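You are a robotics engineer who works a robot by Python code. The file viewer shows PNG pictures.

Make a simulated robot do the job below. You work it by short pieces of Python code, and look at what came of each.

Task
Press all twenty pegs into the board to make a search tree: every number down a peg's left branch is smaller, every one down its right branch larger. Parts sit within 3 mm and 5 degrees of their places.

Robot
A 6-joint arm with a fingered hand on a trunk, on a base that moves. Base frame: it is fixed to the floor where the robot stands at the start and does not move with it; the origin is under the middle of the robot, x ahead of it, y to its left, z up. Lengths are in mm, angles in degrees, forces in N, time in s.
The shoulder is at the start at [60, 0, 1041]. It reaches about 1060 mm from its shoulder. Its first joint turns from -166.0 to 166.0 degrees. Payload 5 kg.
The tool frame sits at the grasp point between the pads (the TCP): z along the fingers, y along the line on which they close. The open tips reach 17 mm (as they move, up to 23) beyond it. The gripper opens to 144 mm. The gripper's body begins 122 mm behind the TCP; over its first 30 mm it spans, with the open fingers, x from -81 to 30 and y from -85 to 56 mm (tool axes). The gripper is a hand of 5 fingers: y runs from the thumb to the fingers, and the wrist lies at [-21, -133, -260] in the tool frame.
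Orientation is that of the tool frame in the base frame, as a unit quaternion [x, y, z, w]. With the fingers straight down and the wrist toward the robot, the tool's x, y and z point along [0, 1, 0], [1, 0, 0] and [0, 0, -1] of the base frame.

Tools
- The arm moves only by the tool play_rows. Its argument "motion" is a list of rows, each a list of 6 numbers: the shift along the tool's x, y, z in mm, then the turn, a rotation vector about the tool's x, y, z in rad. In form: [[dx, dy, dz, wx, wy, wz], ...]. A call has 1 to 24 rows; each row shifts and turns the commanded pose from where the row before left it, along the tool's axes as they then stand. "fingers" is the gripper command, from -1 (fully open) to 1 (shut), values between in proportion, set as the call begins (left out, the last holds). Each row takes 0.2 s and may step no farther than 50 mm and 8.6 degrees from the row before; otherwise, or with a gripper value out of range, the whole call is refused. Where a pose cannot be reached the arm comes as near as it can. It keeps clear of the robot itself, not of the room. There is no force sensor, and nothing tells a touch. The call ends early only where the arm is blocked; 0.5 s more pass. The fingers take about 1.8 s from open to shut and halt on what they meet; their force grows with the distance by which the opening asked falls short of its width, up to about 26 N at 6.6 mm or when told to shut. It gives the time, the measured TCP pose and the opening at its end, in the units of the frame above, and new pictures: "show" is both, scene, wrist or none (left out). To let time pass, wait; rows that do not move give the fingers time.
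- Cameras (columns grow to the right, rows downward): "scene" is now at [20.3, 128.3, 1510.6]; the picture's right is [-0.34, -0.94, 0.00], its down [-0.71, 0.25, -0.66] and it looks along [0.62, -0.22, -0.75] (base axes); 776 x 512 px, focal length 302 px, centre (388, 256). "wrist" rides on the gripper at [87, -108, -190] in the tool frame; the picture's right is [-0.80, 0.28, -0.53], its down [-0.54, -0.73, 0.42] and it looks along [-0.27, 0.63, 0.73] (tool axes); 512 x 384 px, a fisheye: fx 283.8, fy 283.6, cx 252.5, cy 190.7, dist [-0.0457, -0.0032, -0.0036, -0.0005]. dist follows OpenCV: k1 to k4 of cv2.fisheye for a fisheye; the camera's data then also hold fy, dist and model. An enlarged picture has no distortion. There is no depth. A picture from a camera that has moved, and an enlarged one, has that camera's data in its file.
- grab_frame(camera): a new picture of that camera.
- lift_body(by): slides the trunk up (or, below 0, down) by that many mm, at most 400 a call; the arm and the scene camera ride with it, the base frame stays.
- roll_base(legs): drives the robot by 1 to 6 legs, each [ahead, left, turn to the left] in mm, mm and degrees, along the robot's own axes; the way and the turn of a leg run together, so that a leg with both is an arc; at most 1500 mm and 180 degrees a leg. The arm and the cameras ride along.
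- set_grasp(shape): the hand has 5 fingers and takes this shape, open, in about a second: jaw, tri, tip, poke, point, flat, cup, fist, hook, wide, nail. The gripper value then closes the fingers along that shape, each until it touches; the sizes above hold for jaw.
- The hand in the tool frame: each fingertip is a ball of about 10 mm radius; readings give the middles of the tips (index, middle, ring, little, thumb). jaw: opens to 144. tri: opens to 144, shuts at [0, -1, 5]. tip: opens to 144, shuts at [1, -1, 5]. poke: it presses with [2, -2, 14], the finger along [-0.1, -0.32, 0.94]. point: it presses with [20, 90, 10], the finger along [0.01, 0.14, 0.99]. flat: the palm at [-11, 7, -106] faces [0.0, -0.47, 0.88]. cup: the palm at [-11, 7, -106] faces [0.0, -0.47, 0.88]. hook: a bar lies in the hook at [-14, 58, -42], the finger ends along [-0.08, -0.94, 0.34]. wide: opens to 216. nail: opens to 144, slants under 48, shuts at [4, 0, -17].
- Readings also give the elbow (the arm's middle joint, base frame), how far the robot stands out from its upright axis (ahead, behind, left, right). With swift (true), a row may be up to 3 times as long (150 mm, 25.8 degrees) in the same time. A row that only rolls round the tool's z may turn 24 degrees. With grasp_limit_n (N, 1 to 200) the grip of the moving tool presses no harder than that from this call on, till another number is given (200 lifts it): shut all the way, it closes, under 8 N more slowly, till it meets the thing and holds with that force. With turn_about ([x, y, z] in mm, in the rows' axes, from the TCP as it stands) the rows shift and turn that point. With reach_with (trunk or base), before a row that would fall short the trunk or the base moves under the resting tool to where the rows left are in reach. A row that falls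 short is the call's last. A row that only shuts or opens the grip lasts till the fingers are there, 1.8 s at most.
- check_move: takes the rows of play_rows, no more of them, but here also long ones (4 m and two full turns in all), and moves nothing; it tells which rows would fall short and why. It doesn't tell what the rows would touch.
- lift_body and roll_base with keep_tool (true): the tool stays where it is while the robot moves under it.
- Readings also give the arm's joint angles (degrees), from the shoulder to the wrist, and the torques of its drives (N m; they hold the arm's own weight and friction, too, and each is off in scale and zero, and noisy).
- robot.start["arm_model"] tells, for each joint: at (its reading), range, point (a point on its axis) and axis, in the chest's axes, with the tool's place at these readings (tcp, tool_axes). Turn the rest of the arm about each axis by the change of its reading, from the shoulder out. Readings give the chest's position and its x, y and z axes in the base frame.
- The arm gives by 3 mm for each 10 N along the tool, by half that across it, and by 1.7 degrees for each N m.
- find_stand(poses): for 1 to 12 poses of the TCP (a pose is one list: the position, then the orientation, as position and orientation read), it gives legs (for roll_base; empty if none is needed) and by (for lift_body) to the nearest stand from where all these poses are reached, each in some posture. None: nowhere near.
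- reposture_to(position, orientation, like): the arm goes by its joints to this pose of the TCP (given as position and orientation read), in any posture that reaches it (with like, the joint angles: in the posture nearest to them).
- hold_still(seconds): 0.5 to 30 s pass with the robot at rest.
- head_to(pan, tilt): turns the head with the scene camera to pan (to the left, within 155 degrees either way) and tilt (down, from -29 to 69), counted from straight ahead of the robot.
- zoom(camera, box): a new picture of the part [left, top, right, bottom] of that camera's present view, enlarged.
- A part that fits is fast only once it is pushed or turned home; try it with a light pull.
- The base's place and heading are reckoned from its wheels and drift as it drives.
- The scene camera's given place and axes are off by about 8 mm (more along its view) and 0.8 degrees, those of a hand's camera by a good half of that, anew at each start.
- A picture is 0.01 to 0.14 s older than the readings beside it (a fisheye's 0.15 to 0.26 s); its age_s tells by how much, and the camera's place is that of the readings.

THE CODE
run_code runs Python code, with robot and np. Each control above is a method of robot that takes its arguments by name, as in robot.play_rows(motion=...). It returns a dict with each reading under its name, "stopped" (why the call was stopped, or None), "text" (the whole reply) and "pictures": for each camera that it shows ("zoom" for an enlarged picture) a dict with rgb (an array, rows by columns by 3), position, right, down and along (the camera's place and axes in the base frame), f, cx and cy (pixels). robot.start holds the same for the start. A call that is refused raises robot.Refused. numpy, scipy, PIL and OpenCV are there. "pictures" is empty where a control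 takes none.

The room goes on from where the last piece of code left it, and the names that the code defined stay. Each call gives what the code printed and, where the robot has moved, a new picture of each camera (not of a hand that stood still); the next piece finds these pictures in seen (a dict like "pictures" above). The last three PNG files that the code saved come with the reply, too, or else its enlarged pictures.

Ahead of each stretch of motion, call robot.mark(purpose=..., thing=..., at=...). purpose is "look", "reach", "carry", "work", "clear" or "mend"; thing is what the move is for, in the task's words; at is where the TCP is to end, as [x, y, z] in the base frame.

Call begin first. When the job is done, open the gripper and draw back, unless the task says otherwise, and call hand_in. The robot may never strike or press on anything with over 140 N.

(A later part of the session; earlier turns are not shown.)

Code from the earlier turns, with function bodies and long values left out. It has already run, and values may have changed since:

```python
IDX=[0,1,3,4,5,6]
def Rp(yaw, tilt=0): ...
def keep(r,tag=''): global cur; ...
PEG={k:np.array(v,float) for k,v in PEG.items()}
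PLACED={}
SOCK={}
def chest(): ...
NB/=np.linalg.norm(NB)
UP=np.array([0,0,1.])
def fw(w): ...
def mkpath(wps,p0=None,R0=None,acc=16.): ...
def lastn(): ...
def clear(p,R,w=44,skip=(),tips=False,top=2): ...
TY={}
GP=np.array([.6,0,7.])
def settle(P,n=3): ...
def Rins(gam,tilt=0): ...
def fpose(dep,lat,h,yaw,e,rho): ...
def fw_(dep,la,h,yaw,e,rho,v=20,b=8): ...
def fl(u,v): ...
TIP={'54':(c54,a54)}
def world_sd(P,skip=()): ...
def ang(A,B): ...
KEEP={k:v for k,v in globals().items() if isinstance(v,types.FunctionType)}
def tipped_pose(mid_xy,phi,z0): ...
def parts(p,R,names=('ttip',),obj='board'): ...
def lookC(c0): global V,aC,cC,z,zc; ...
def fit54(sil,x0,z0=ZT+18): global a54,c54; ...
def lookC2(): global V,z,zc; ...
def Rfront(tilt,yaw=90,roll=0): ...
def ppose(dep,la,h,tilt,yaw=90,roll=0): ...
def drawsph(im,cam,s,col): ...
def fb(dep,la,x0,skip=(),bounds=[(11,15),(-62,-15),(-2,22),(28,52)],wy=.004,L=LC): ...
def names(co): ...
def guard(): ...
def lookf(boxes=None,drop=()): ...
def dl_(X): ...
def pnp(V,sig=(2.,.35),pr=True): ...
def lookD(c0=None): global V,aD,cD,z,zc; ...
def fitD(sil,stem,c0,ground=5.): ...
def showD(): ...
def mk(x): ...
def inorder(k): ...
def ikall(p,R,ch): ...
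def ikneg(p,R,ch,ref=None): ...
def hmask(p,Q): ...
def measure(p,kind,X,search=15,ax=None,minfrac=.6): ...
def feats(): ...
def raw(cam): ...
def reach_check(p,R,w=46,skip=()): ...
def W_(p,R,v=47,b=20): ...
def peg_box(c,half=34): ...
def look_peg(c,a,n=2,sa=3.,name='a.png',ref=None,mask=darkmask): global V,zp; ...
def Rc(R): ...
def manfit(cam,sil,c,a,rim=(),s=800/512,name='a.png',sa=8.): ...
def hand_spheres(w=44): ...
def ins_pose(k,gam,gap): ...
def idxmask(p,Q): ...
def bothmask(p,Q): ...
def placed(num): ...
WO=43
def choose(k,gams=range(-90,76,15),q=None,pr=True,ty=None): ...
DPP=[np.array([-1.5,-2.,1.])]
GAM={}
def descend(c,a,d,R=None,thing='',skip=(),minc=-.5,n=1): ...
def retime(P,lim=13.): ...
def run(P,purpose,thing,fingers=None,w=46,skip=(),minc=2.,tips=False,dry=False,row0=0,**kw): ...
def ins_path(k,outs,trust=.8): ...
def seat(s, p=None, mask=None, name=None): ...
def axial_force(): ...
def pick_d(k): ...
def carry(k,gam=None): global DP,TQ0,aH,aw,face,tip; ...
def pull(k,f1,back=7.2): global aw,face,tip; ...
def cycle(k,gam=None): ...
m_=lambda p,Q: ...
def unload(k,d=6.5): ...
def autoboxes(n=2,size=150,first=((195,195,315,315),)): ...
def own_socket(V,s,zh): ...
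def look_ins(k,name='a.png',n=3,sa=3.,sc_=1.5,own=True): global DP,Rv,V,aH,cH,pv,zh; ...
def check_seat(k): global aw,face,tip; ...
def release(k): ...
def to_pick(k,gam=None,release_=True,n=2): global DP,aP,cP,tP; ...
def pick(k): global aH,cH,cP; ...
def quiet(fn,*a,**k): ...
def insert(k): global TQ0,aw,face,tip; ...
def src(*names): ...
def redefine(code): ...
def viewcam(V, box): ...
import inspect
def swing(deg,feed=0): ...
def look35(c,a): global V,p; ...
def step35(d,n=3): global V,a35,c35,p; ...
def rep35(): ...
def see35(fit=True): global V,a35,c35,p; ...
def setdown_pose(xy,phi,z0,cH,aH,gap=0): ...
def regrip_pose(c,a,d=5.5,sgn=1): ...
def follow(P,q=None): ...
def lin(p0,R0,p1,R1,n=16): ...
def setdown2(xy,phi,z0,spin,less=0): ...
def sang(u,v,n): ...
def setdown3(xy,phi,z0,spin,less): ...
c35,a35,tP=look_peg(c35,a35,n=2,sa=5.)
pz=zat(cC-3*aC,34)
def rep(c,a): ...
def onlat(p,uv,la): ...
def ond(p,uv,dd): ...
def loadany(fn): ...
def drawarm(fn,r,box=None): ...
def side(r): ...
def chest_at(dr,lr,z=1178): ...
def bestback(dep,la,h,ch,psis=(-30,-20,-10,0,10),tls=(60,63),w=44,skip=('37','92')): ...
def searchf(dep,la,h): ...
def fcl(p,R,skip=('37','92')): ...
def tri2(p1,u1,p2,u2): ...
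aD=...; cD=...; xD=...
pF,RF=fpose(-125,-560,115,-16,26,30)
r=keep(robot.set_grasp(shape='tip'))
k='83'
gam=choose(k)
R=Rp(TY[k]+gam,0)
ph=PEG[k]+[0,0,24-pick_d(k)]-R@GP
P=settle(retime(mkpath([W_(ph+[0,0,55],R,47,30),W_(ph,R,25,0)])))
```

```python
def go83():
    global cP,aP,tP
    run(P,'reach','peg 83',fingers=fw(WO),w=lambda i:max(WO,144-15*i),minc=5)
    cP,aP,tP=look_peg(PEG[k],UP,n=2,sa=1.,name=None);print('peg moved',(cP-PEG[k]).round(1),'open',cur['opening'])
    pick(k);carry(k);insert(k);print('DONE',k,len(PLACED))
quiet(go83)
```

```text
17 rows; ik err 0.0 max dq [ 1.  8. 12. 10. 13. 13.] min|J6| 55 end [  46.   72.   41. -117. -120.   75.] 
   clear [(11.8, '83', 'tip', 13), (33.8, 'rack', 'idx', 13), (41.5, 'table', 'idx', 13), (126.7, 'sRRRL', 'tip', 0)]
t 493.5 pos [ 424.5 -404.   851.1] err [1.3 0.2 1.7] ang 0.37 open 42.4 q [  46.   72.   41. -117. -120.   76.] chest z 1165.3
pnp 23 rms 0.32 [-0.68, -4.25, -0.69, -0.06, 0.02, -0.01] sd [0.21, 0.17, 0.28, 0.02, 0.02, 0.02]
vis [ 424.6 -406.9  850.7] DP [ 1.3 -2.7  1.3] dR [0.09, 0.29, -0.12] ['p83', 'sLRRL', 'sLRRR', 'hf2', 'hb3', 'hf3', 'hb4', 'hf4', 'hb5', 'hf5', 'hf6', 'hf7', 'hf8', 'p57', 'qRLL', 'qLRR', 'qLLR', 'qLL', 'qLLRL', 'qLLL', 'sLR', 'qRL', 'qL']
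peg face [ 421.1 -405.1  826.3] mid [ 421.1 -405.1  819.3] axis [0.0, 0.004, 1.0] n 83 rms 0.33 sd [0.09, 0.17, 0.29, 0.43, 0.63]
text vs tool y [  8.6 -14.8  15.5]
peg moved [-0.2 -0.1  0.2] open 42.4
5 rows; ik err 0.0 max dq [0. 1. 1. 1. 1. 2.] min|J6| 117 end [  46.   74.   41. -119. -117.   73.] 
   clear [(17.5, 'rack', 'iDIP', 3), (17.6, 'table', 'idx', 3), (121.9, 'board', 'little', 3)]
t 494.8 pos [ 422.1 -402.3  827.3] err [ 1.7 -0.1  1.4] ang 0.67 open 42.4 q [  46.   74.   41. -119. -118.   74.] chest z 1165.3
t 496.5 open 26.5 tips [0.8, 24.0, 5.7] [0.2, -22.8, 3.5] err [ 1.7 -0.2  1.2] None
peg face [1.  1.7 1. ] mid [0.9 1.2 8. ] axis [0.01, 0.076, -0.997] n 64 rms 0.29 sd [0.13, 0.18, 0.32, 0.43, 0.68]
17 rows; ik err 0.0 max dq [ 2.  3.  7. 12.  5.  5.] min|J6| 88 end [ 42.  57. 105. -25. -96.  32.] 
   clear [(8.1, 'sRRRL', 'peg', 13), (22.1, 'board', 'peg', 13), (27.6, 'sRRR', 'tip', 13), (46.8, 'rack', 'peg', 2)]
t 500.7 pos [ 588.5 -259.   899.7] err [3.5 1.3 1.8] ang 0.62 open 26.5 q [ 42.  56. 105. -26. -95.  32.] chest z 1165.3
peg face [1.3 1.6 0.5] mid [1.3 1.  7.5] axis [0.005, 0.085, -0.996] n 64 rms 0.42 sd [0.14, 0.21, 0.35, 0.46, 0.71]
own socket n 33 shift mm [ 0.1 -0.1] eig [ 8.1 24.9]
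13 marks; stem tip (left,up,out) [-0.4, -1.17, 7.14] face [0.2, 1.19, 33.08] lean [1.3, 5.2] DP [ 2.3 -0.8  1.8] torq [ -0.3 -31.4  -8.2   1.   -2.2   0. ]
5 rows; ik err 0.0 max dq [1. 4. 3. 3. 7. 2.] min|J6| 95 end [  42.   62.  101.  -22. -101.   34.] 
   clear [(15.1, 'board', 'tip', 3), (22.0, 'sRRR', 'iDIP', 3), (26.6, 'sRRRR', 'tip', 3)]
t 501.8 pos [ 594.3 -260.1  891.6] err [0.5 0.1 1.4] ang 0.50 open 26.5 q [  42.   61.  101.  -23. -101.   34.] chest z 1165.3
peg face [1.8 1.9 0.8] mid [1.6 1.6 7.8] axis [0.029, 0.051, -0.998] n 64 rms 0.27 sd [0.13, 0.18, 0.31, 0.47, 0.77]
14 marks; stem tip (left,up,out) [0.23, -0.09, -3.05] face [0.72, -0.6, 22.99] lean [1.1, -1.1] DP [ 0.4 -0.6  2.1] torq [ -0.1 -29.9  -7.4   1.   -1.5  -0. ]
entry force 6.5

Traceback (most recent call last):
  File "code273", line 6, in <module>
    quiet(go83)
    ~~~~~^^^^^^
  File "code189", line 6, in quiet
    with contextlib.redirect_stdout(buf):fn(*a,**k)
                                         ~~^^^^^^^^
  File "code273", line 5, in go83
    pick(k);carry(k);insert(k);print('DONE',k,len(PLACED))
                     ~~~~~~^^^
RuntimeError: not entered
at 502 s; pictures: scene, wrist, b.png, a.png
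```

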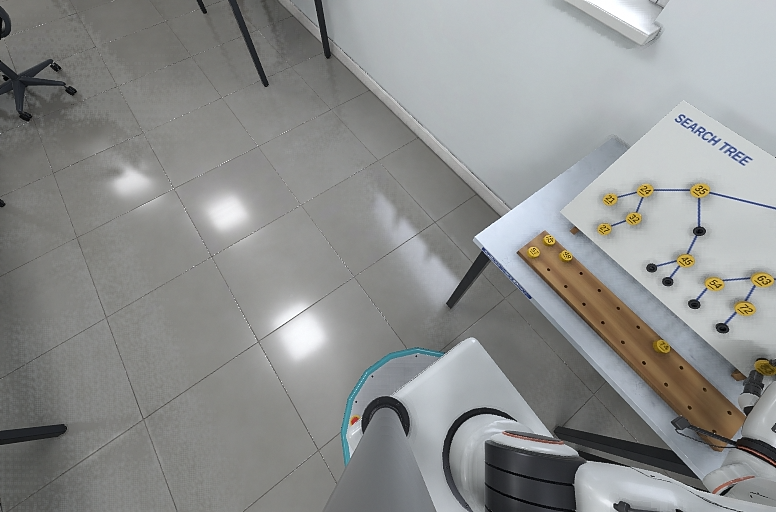

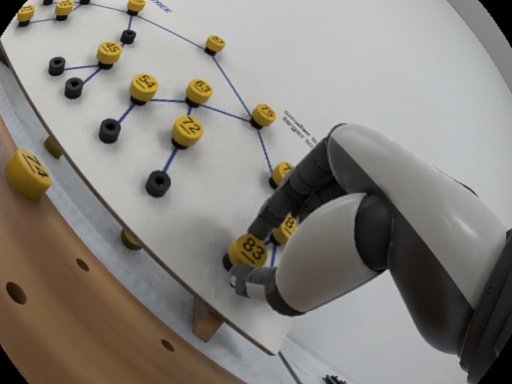

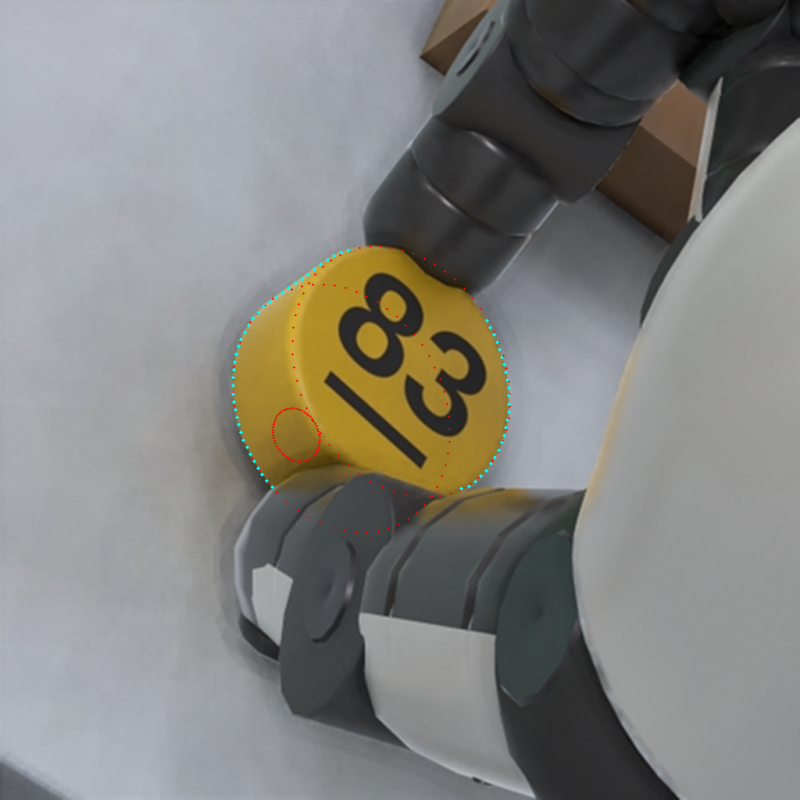

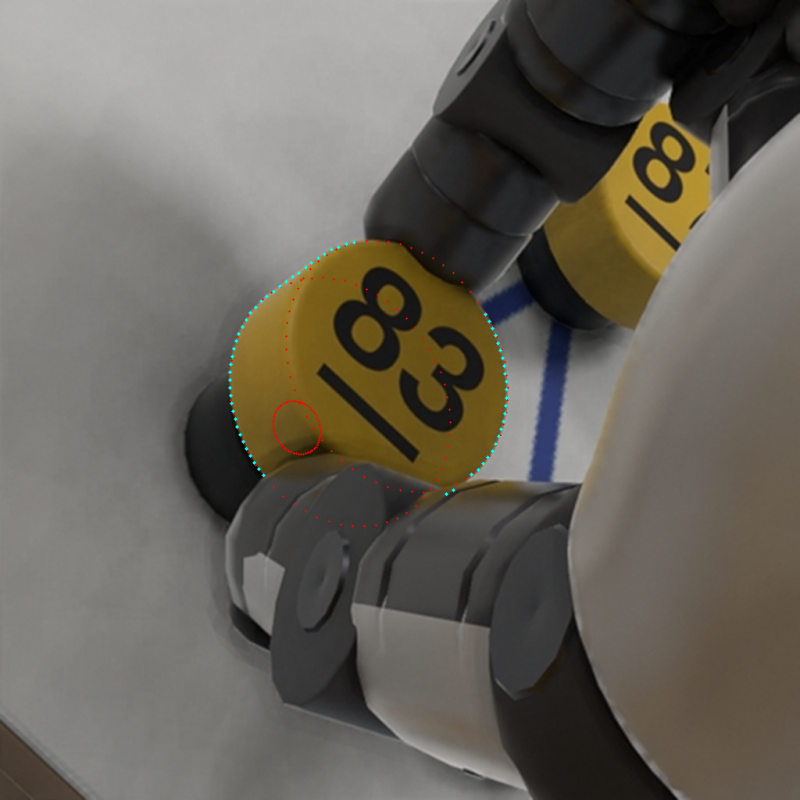

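```python
TQ0=np.array(cur['joint torques']);press('83')
```

```text
8 rows; ik err 0.0 max dq [0. 1. 1. 1. 0. 0.] min|J6| 101 end [  41.   63.   98.  -22. -101.   34.] 
   clear [(2.0, 'board', 'tip', 4), (14.5, 'gusR', 'tip', 4), (16.6, 'sRRR', 'iDIP', 4)]
t 503.5 pos [ 603.1 -259.8  887. ] err [-3.   0.4  5. ] ang 0.50 open 27.1 q [  41.   62.   99.  -22. -100.   34.] chest z 1162.9
peg face [ 1.7  2.5 -0. ] mid [1.6 2.1 6.9] axis [0.005, 0.06, -0.998] n 64 rms 0.29 sd [0.13, 0.18, 0.31, 0.43, 0.71]
12 marks; stem tip (left,up,out) [0.16, 0.2, -12.22] face [0.08, 0.07, 13.83] lean [-0.2, -0.3] DP [-3.6 -1.1  4.6] torq [ -1.9 -30.1  -8.8   1.5  -0.5  -0.2]
seat RRRL face out 13.92 [0.12, 0.03] n 64 rms 0.50
press force 8.8
text 0.0
at 504 s; pictures: scene, wrist, a.png
```

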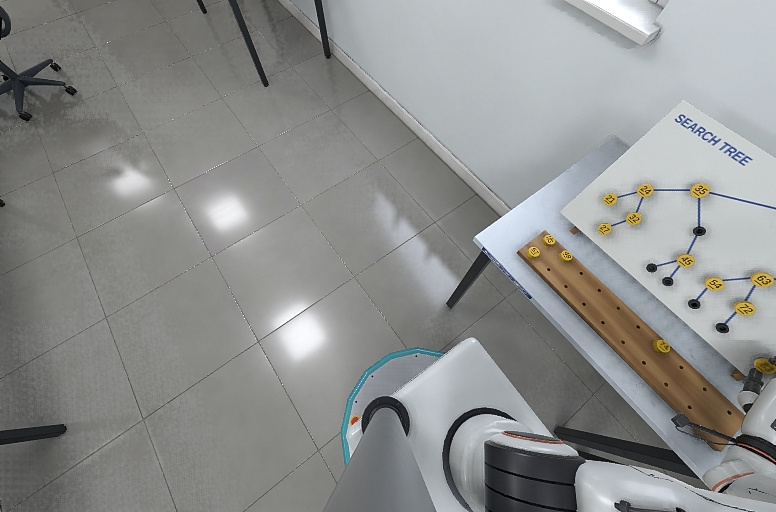

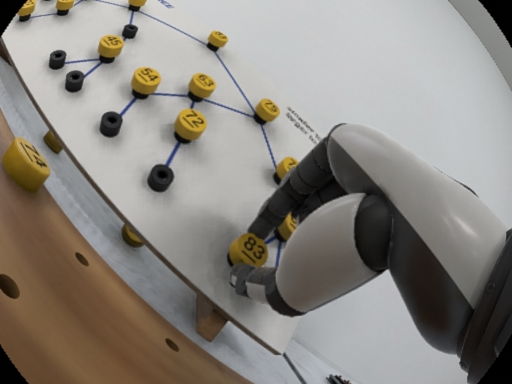

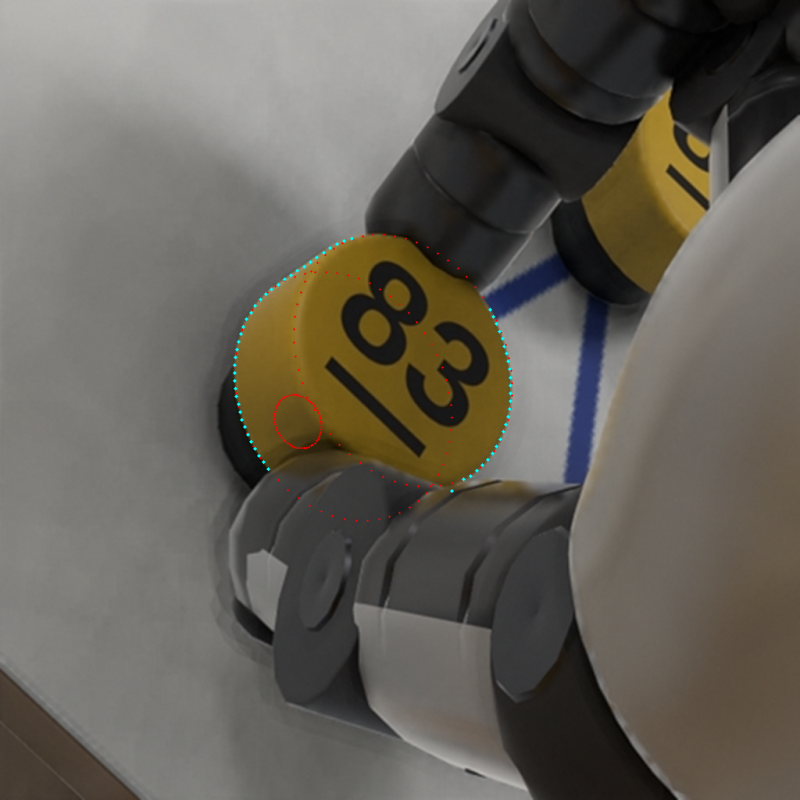

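```python
seats(['RLL','RLR','RL','R','T','LRR'],name='c.png')
s_=inspect.getsource(insert).replace("or F>5 or","or F>9 or");redefine(s_)
if 'insert' in KEEP:KEEP['insert']=insert
for k in('74','57','48','42'):choose(k)
```

```text
RLL view angle 53 dist 321 seat RLL face out 14.37 [-0.14, -0.01] n 83 rms 0.44
RLR view angle 49 dist 294 seat RLR face out 14.15 [0.09, -0.06] n 87 rms 0.25
RL view angle 56 dist 352 seat RL face out 14.14 [0.14, -0.01] n 86 rms 0.28
R view angle 60 dist 390 seat R face out 14.17 [0.11, 0.02] n 87 rms 0.25
T view angle 66 dist 482 seat T face out 14.26 [0.05, 0.01] n 86 rms 0.41
LRR view angle 57 dist 361 seat LRR face out 14.06 [0.14, 0.02] n 86 rms 0.37
74 309 45 (8.2, 'rack', 'idx') (9.8, 'sRLR', 'iDIP') [-108.0, -50.0, 70.0] [-39.0, -89.0, 9.0]
74 314 60 (8.2, 'rack', 'idx') (19.7, 'sRLR', 'iDIP') [-114.0, -61.0, 71.0] [-52.0, -83.0, 2.0]
74 324 75 (8.2, 'rack', 'idx') (23.9, 'sRLLR', 'iDIP') [-118.0, -73.0, 70.0] [-64.0, -77.0, -4.0]
57 331 75 (8.1, 'rack', 'idx') (22.9, 'sRLRR', 'tip') [-91.0, -34.0, 62.0] [-57.0, -74.0, -10.0]
57 375 60 (8.1, 'rack', 'idx') (19.6, 'sRLL', 'iDIP') [-71.0, -25.0, 53.0] [-44.0, -82.0, -4.0]
57 423 45 (8.1, 'rack', 'idx') (9.8, 'sRLL', 'iDIP') [-39.0, -17.0, 33.0] [-30.0, -89.0, 3.0]
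48 433 60 (8.2, 'rack', 'idx') (7.6, 'sLRRL', 'tip') [-70.0, -20.0, 56.0] [-34.0, -81.0, -9.0]
48 444 75 (8.0, 'rack', 'idx') (2.4, 'sLRRL', 'tip') [-90.0, -30.0, 67.0] [-48.0, -72.0, -16.0]
48 446 45 (9.5, 'rack', 'idx') (9.8, 'sLRR', 'iDIP') [-28.0, -12.0, 26.0] [-20.0, -90.0, -1.0]
42 543 -45 (8.1, 'rack', 'idx') (8.7, 'sLRR', 'iDIP') [-134.0, -126.0, 47.0] [69.0, -94.0, 60.0]
42 582 -30 (8.1, 'rack', 'idx') (5.4, 'sLRR', 'iDIP') [-144.0, -122.0, 33.0] [60.0, -103.0, 55.0]
42 585 -60 (5.6, '57', 'idx') (7.8, 'sLRRR', 'tip') [-128.0, -125.0, 57.0] [77.0, -85.0, 62.0]
at 504 s; pictures: c.png
```

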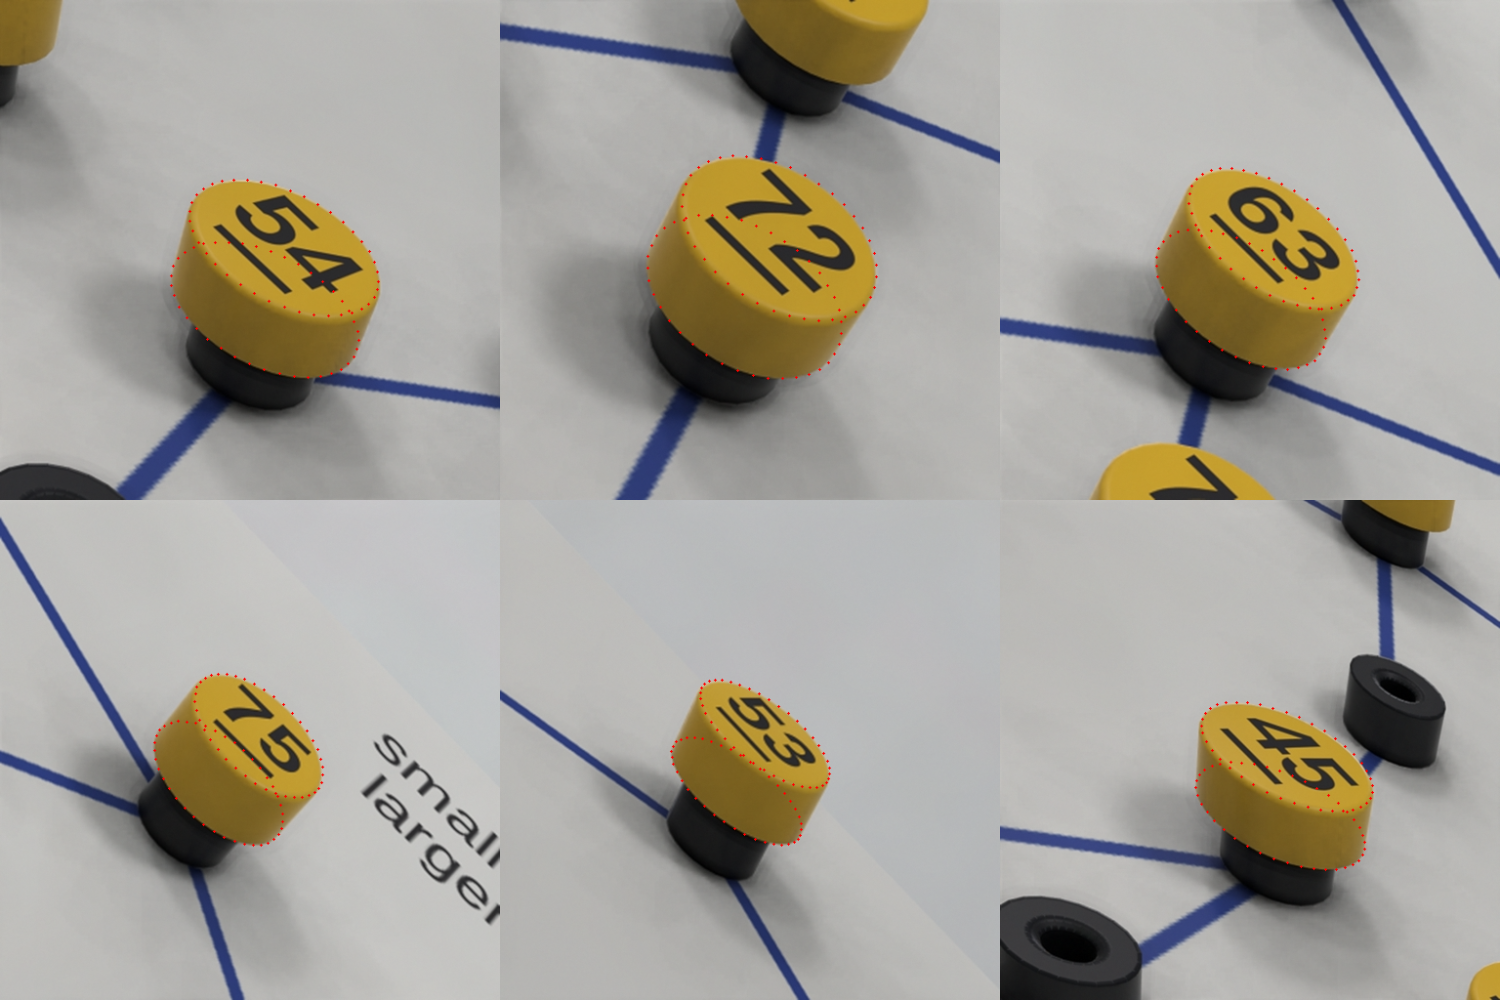

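```python
quiet(cycle,'74',60)
```

```text
clear [(13.7, '74', 'tip', 12), (25.0, 'sRRR', 'tip', 0), (25.3, 'board', 'tip', 0), (32.2, 'rack', 'idx', 12)]
text vs tool y [  8.6 -60.3  15.4]
peg moved [-0.2 -0.2  0.5] gam 60
   clear [(8.4, 'rack', 'idx', 3), (26.4, 'table', 'idx', 3), (41.9, 'sRLRR', 'little', 3), (48.1, 'sRLR', 'little', 0)]
t 511.5 open 25.6 tips [0.5, 21.5, 5.9] [-0.1, -25.3, 4.2] err [1.  0.2 4.2] None
   clear [(8.0, 'sRLRR', 'peg', 9), (22.0, 'board', 'peg', 9), (28.6, 'sRLR', 'tip', 9), (35.6, 'rack', 'peg', 0)]
21 marks; stem tip (left,up,out) [-0.34, -0.11, 8.54] face [-1.25, 0.15, 34.57] lean [-2.0, 0.6] DP [ 1.  -2.   2.3] torq [ -0.3 -29.6  -8.6   1.6  -1.8   0. ]
   clear [(22.1, 'board', 'tip', 3), (23.3, 'sRLR', 'iDIP', 3), (36.3, 'sRLLR', 'iDIP', 3)]
20 marks; stem tip (left,up,out) [-0.12, -0.47, -3.23] face [0.19, -0.45, 22.82] lean [0.7, 0.0] DP [-0.1 -2.   2.6] torq [ -1.3 -29.4  -8.7   1.5  -1.8   0. ]
entry force -0.3
   clear [(8.7, 'board', 'tip', 4), (18.3, 'sRLR', 'iDIP', 4), (27.4, 'sRLLR', 'iDIP', 4)]
19 marks; stem tip (left,up,out) [-0.03, -0.3, -11.78] face [0.03, -0.2, 14.27] lean [0.1, 0.2] DP [-4.1 -1.9  5.1] torq [ -3.4 -26.7  -9.2   1.7  -0.5  -0. ]
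seat RLRR face out 14.12 [0.05, -0.14] n 67 rms 0.26
press force 10.5
text -0.5
DONE 74 15
at 518 s; pictures: scene, wrist, b.png, a.png
```

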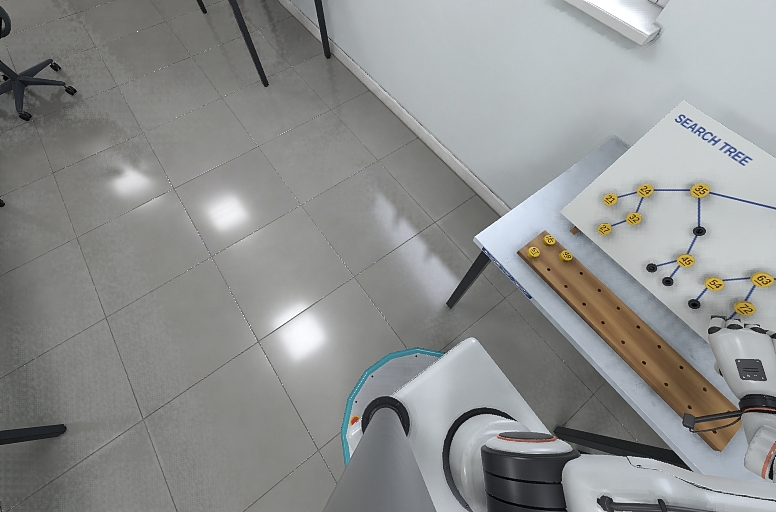

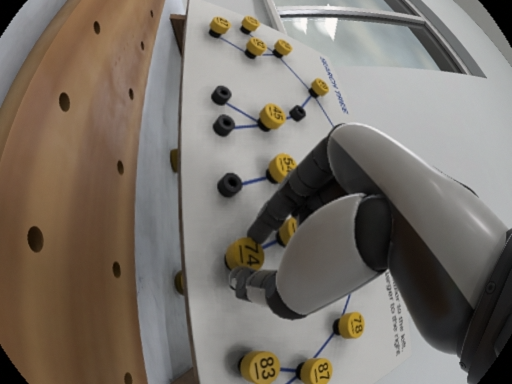

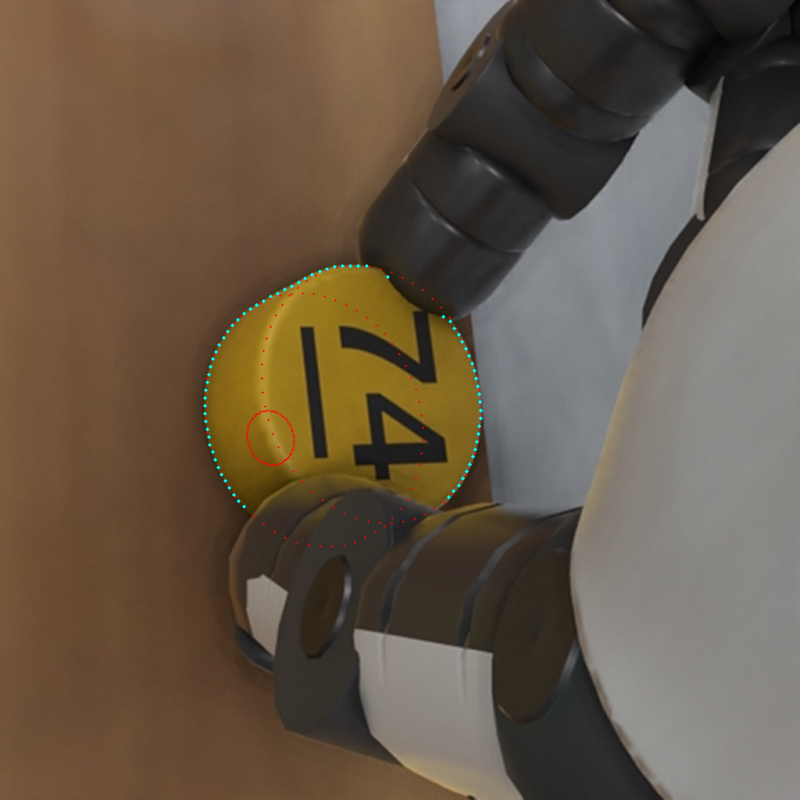

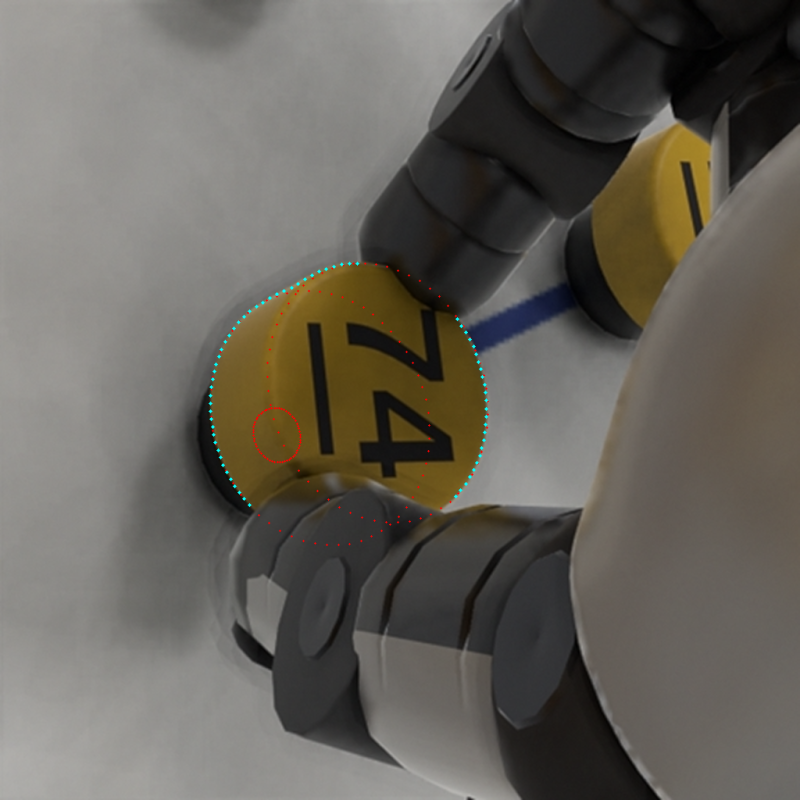

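```python
choose('57');quiet(cycle,'57')
```

```text
57 313 75 (8.1, 'rack', 'idx') (15.7, 'sRLRR', 'thumb') [-90.0, -34.0, 62.0] [-56.0, -74.0, -11.0]
57 343 60 (8.1, 'rack', 'idx') (19.6, 'sRLL', 'iDIP') [-71.0, -24.0, 52.0] [-43.0, -82.0, -4.0]
57 397 45 (8.1, 'rack', 'idx') (9.8, 'sRLL', 'iDIP') [-38.0, -17.0, 32.0] [-30.0, -89.0, 3.0]
   clear [(13.7, '57', 'tip', 14), (24.7, 'sRLR', 'tip', 0), (30.0, 'board', 'tip', 0), (32.1, 'rack', 'idx', 14)]
text vs tool y [  8.5 -74.8  15.4]
peg moved [-0.2 -0.1  0.2] gam 75
   clear [(8.4, 'rack', 'idx', 3), (26.3, 'table', 'idx', 3), (36.0, '42', 'tip', 2)]
t 526.1 open 24.2 tips [-0.5, 20.4, 6.9] [-0.3, -25.2, 3.8] err [0.4 0.7 4.9] None
   clear [(8.0, 'sRLLR', 'peg', 11), (22.0, 'board', 'peg', 11), (26.9, 'sRLRR', 'tip', 11), (33.5, 'rack', 'peg', 0)]
13 marks; stem tip (left,up,out) [-1.31, -0.34, 8.81] face [-1.95, 0.28, 34.85] lean [-1.4, 1.4] DP [ 0.7 -2.8  3. ] torq [ -0.2 -28.1  -8.6   1.5  -1.9   0.1]
   clear [(22.0, 'board', 'tip', 3), (23.5, 'sRLRR', 'tip', 3), (31.2, 'sRLL', 'tip', 3)]
10 marks; stem tip (left,up,out) [-0.55, -0.8, -4.77] face [0.15, -1.61, 21.26] lean [1.5, -1.8] DP [ 0.1 -2.3  1.4] torq [ -1.2 -28.   -8.1   1.3  -2.    0. ]
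entry force -1.8
   clear [(8.5, 'board', 'tip', 4), (19.2, 'sRLRR', 'tIP', 4), (21.5, 'sLRRR', 'iDIP', 4)]
10 marks; stem tip (left,up,out) [-0.38, -0.58, -11.6] face [-0.05, -0.36, 14.45] lean [0.7, 0.5] DP [-4.2 -2.3  4.6] torq [ -3.  -26.3  -9.9   1.8  -0.8   0. ]
seat RLLR face out 14.10 [0.01, -0.23] n 68 rms 0.55
press force 8.3
text 0.5
DONE 57 16
at 533 s; pictures: scene, wrist, b.png, a.png
```

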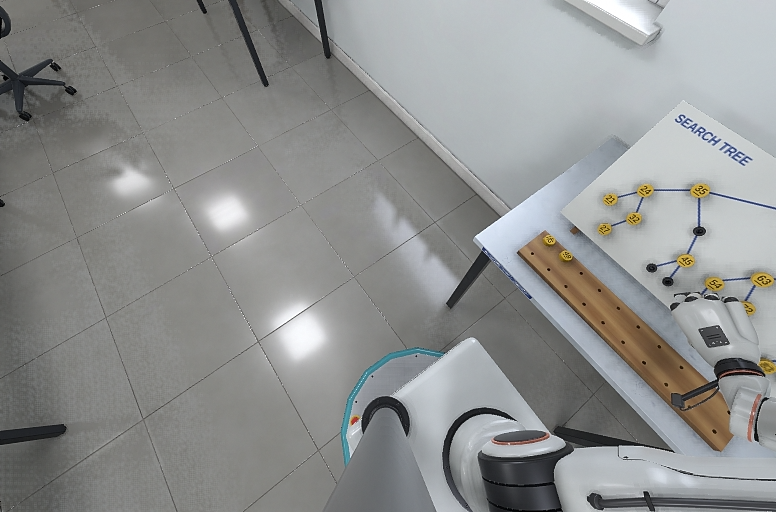

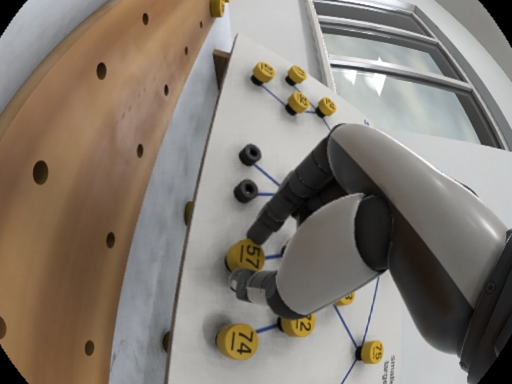

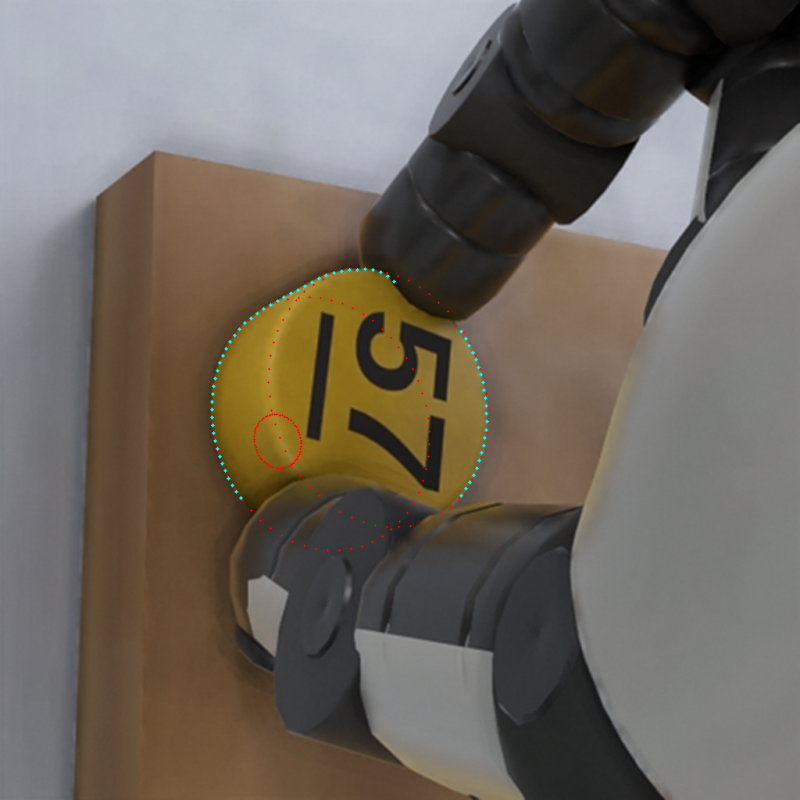

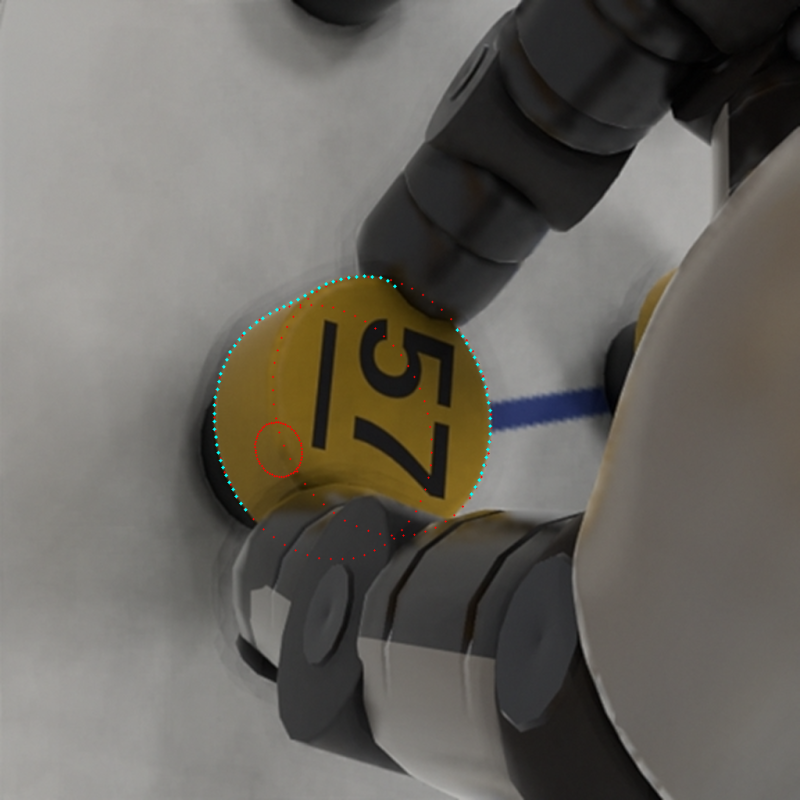

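```python
print(TY['42'],TY['48'])
def insclear(s,g_,extra=None,w=WO):
    if extra:PLACED[extra]='x'
    R=Rins(g_);p_=SOCK[s]+NB*14-R@np.array([0,-1,4.5]);c=[x for x in clear(p_,R,w,skip=[s],top=4) if x[1]!='board'][:2];q=ikneg(p_,R,chest())
    if extra:del PLACED[extra]
    return c,None if q is None else q[IDX].round().tolist()
for g_ in range(-90,91,15):print(g_,'48 after 42',insclear('LRRR',g_,'LRRL')[0][0],'42 after 48',insclear('LRRL',g_,'LRRR')[0][0],'92',insclear('RRRR',g_)[0][0],insclear('RRRR',g_)[1],'37',insclear('LR',g_)[0][0])
```

```text
-110 -20
-90 48 after 42 (-10.8, 'sLRRL', 'tip') 42 after 48 (-9.7, 'sLRRR', 'tip') 92 (-10.7, 'sRRRL', 'tip') [23.0, 44.0, 114.0, 36.0, -49.0, 70.0] 37 (39.5, 'sLRR', 'tip')
-75 48 after 42 (-8.1, 'sLRRL', 'tip') 42 after 48 (-6.2, 'sLRRR', 'tip') 92 (-8.1, 'sRRRL', 'tip') [25.0, 48.0, 115.0, 30.0, -62.0, 70.0] 37 (44.4, 'sLRR', 'ring')
-60 48 after 42 (-1.8, 'sLRRL', 'tip') 42 after 48 (0.9, 'sLRRR', 'tip') 92 (-1.8, 'sRRRL', 'tip') [28.0, 51.0, 114.0, 23.0, -74.0, 66.0] 37 (49.3, 'sLRR', 'ring')
-45 48 after 42 (5.9, 'sLRRL', 'tip') 42 after 48 (9.1, 'sLRRR', 'tip') 92 (6.0, 'sRRRL', 'tip') [32.0, 54.0, 112.0, 15.0, -83.0, 62.0] 37 (44.7, 'sLRR', 'tip')
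-30 48 after 42 (13.9, 'sLRRL', 'tip') 42 after 48 (7.0, 'sLRR', 'idx') 92 (13.9, 'sRRRL', 'tip') [36.0, 57.0, 109.0, 5.0, -89.0, 55.0] 37 (36.7, 'sLRR', 'tip')
-15 48 after 42 (15.6, 'sLRR', 'iDIP') 42 after 48 (7.0, 'sLRR', 'idx') 92 (15.6, 'sRRR', 'iDIP') [40.0, 59.0, 105.0, -6.0, -92.0, 49.0] 37 (28.9, 'sLRR', 'tip')
0 48 after 42 (8.4, 'sLRR', 'iDIP') 42 after 48 (9.8, 'sLRR', 'iDIP') 92 (8.4, 'sRRR', 'iDIP') [43.0, 60.0, 100.0, -18.0, -94.0, 42.0] 37 (22.1, 'sLRR', 'tip')
15 48 after 42 (6.5, 'sLRR', 'idx') 42 after 48 (18.2, 'sLRR', 'iDIP') 92 (6.6, 'sRRR', 'idx') [45.0, 61.0, 96.0, -30.0, -93.0, 35.0] 37 (17.3, 'sLRR', 'tip')
30 48 after 42 (7.4, 'sLRR', 'iDIP') 42 after 48 (13.9, 'sLRRR', 'tip') 92 (7.4, 'sRRR', 'iDIP') [46.0, 61.0, 91.0, -41.0, -92.0, 29.0] 37 (15.1, 'sLRR', 'thumb')
45 48 after 42 (7.7, 'sLRRL', 'tip') 42 after 48 (5.9, 'sLRRR', 'tip') 92 (7.7, 'sRRRL', 'tip') [47.0, 61.0, 86.0, -53.0, -91.0, 24.0] 37 (16.8, 'sLRR', 'thumb')
60 48 after 42 (-0.6, 'sLRRL', 'idx') 42 after 48 (-1.8, 'sLRRR', 'tip') 92 (-0.5, 'sRRRL', 'idx') [46.0, 61.0, 82.0, -64.0, -89.0, 18.0] 37 (21.8, 'sLRR', 'tIP')
75 48 after 42 (-7.1, 'sLRRL', 'tip') 42 after 48 (-8.1, 'sLRRR', 'tip') 92 (-7.1, 'sRRRL', 'tip') [45.0, 60.0, 79.0, -75.0, -86.0, 12.0] 37 (28.6, 'sLRR', 'tip')
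90 48 after 42 (-9.7, 'sLRRL', 'tip') 42 after 48 (-10.8, 'sLRRR', 'tip') 92 (-9.6, 'sRRRL', 'tip') [44.0, 58.0, 77.0, -85.0, -83.0, 6.0] 37 (36.3, 'sLRR', 'tip')
at 533 s; pictures: none, as the robot has not moved
```

```python
quiet(cycle,'48',55)
```

```text
clear [(13.7, '48', 'tip', 13), (24.3, 'sRLRR', 'tip', 0), (31.7, 'sLRRR', 'nail', 0), (31.8, 'board', 'tip', 0)]
text vs tool y [  8.6 -53.3  15.5]
peg moved [ 0.6 -0.8  0.5] gam 55
   clear [(9.3, 'rack', 'idx', 3), (26.4, 'table', 'idx', 3), (28.4, '42', 'tip', 2), (41.1, 'sLLRL', 'ring', 0)]
t 540.0 open 28.5 tips [-0.5, 29.1, 5.8] [0.3, -22.7, 4.7] err [-0.8  0.5  3.3] None
   clear [(8.0, 'sLRRR', 'peg', 11), (22.0, 'board', 'peg', 11), (27.8, 'sLRRL', 'tip', 11), (30.9, 'rack', 'peg', 0)]
12 marks; stem tip (left,up,out) [1.9, -1.07, 8.41] face [2.28, 0.14, 34.43] lean [0.8, 2.7] DP [ 0.5 -1.3  1.7] torq [  0.3 -27.3  -7.    0.8  -2.4   0. ]
   clear [(19.0, 'board', 'tip', 4), (19.1, 'sLRRL', 'tip', 4), (22.9, 'sLRR', 'iDIP', 4), (26.4, 'sRLLR', 'tip', 1)]
12 marks; stem tip (left,up,out) [-0.04, -0.36, -3.14] face [-0.04, -0.53, 22.91] lean [0.0, -0.4] DP [-0.8 -1.8  2. ] torq [  0.6 -27.2  -7.4   1.1  -1.8   0. ]
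entry force 5.1
   clear [(5.6, 'board', 'tip', 4), (13.6, 'sLRRL', 'tip', 4), (16.7, 'sLRR', 'iDIP', 4)]
10 marks; stem tip (left,up,out) [0.09, -0.12, -11.96] face [0.02, -0.17, 14.09] lean [-0.2, -0.1] DP [-3.8 -1.4  5.2] torq [ -1.5 -26.4  -8.7   1.5  -1.   -0.1]
seat LRRR face out 14.06 [0.05, -0.14] n 64 rms 0.47
press force 11.4
text 0.9
DONE 48 17
at 547 s; pictures: scene, wrist, b.png, a.png
```

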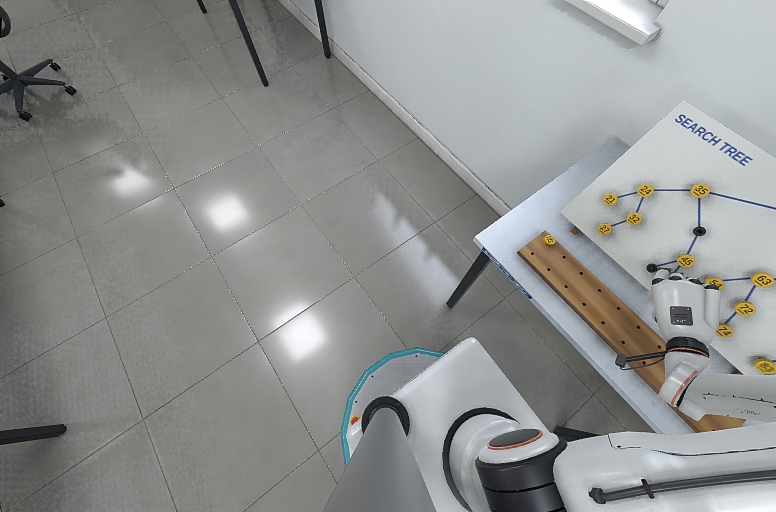

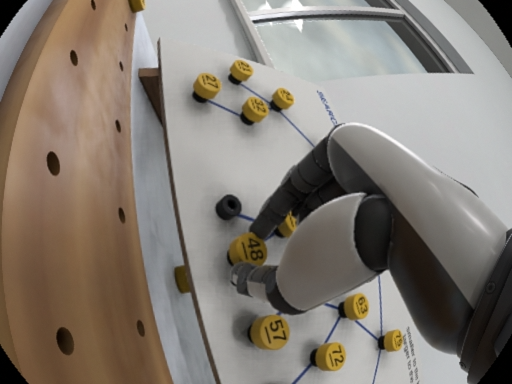

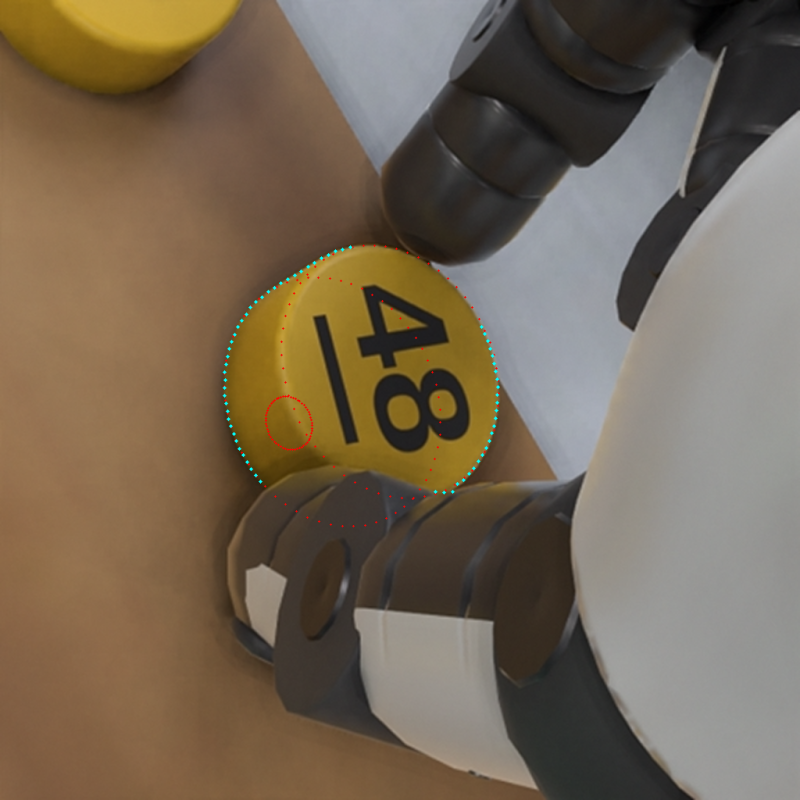

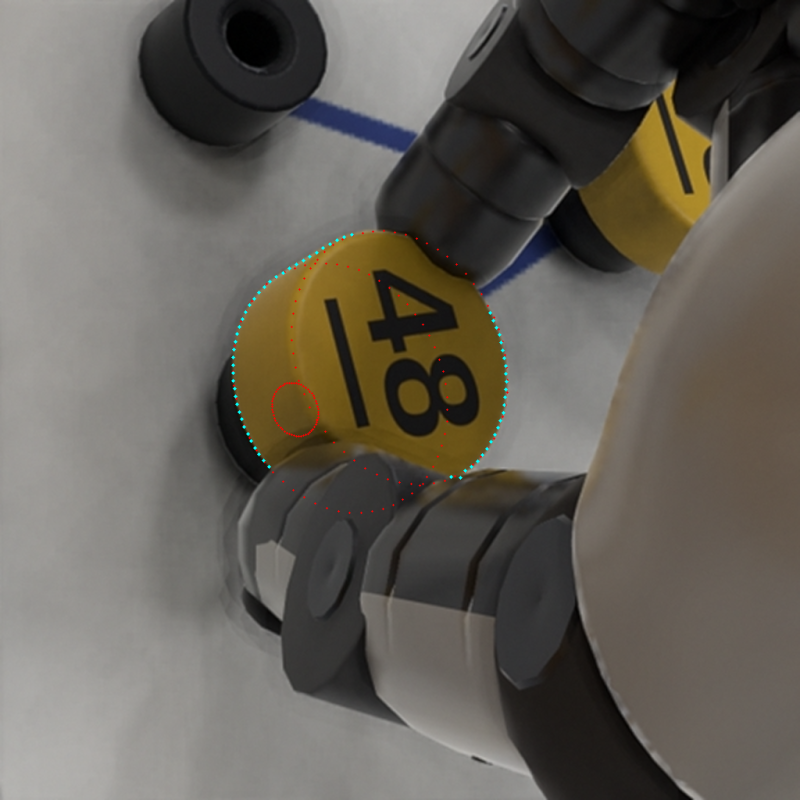

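```python
redefine('''
def pick_d(k):return 6. if PEG[k][2]<829 else 3.0
''')
s_=inspect.getsource(pick).replace("    if not 22<r['opening']<34","    if r['fingertips'][0][1]-r['fingertips'][4][1]>49.5:\n        _play(settle([(PC+UP*1.2,RC)],4));r=cur;print('late close',r['fingertips'][0],r['fingertips'][4])\n        if r['fingertips'][0][1]-r['fingertips'][4][1]>49.5:raise RuntimeError('fingers not on the peg')\n    if not 22<r['opening']<34");redefine(s_)
for n_ in('pick_d','pick'):
    if n_ in KEEP:KEEP[n_]=globals()[n_]
choose('42');quiet(cycle,'42',-42)
```

```text
42 551 -45 (8.6, 'rack', 'idx') (8.6, 'sLRRR', 'tip') [-134.0, -126.0, 47.0] [69.0, -95.0, 60.0]
42 583 -30 (8.6, 'rack', 'idx') (5.8, 'sLRR', 'iDIP') [-144.0, -122.0, 33.0] [60.0, -103.0, 55.0]
42 619 -15 (8.6, 'rack', 'idx') (6.0, 'sLRR', 'iDIP') [-155.0, -115.0, 19.0] [49.0, -109.0, 47.0]
t 548.0 pos [592.7  -8.6 888.8] err [2.  0.8 1.6] ang 0.67 open 44.7 q [ 19.  48. 118. -27. -87.  -6.] chest z 1164.7
26 rows; ik err 0.0 max dq [ 4.  3.  5. 10.  7.  4.] min|J6| 76 end [ -28.   68.   47. -135. -127.   45.] 
   clear [(14.1, '42', 'tip', 22), (23.2, 'sLRRL', 'tip', 0), (23.4, 'sLRR', 'tip', 0), (24.7, 'sRLLR', 'tip', 0)]
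t 553.0 pos [481.4 262.7 860.1] err [-0.8  2.3  2.5] ang 0.48 open 43.0 q [ -28.   68.   47. -134. -128.   46.] chest z 1165.0
t 553.4 pos [481.6 263.7 861.1] err [-0.6  3.3  3.5] ang 0.48 open 43.0 q [ -28.   68.   47. -134. -128.   45.] chest z 1165.0
pnp 10 rms 0.47 [1.37, -0.43, 0.18, 0.04, -0.11, -0.1] sd [0.4, 0.22, 0.5, 0.06, 0.09, 0.03]
vis [482.  261.7 861.2] DP [-0.2  1.2  3.6] dR [0.18, 0.47, -0.23] ['p42', 'qLLRL', 'hb3', 'hf3', 'hb4', 'hf4', 'hb5', 'hf5', 'hb6', 'hf6', 'hf7']
peg face [484.  259.2 832.5] mid [484.1 259.2 825.5] axis [-0.013, 0.001, 1.0] n 96 rms 0.34 sd [0.14, 0.03, 0.24, 0.58, 0.42]
text vs tool y [ 8.6 43.5 15.5]
peg moved [ 0.9 -0.7  0.3] gam -42
5 rows; ik err 0.0 max dq [0. 1. 1. 2. 3. 1.] min|J6| 123 end [ -28.   70.   48. -138. -123.   43.] 
   clear [(8.5, 'rack', 'idx', 3), (26.5, 'table', 'idx', 3), (31.7, 'sLL', 'cam', 3)]
t 554.5 pos [483.  259.4 836.4] err [-0.9  0.9  3.7] ang 0.71 open 42.6 q [ -28.   70.   46. -136. -125.   44.] chest z 1165.0
t 556.2 open 28.4 tips [1.3, 22.2, 4.9] [-0.3, -24.2, 4.7] err [-0.4  0.6  3.1] None
peg face [-0.2 -0.1  2.8] mid [-0.2 -0.3  9.8] axis [-0.012, 0.033, -0.999] n 62 rms 0.26 sd [0.14, 0.19, 0.33, 0.5, 0.67]
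22 rows; ik err 383.1 max dq [ 2. 21. 34. 10. 13.  5.] min|J6| 113 end [ -36.   98.    2. -164. -164.   27.] 
   clear [(8.0, 'sLRRL', 'peg', 18), (16.0, 'sLRRR', 'tip', 18), (22.0, 'board', 'peg', 18), (29.8, 'sLRR', 'nail', 17)]

Traceback (most recent call last):
  File "code189", line 6, in quiet
    with contextlib.redirect_stdout(buf):fn(*a,**k)
                                         ~~^^^^^^^^
  File "code181", line 61, in cycle
    to_pick(k,gam);pick(k);carry(k);insert(k);print('DONE',k,len(PLACED))
                           ~~~~~^^^
  File "code181", line 19, in carry
    run(P,'carry','peg '+k,w=32,minc=5,row0=3)
    ~~~^^^^^^^^^^^^^^^^^^^^^^^^^^^^^^^^^^^^^^^
  File "code175", line 15, in run
    if E>1 or Wc[0][0]<minc or dq>19:raise RuntimeError('vet failed E %.1f dq %.0f'%(E,dq))
                                     ^^^^^^^^^^^^^^^^^^^^^^^^^^^^^^^^^^^^^^^^^^^^^^^^^^^^^^
RuntimeError: vet failed E 383.1 dq 34
at 556 s; pictures: scene, wrist, b.png
```

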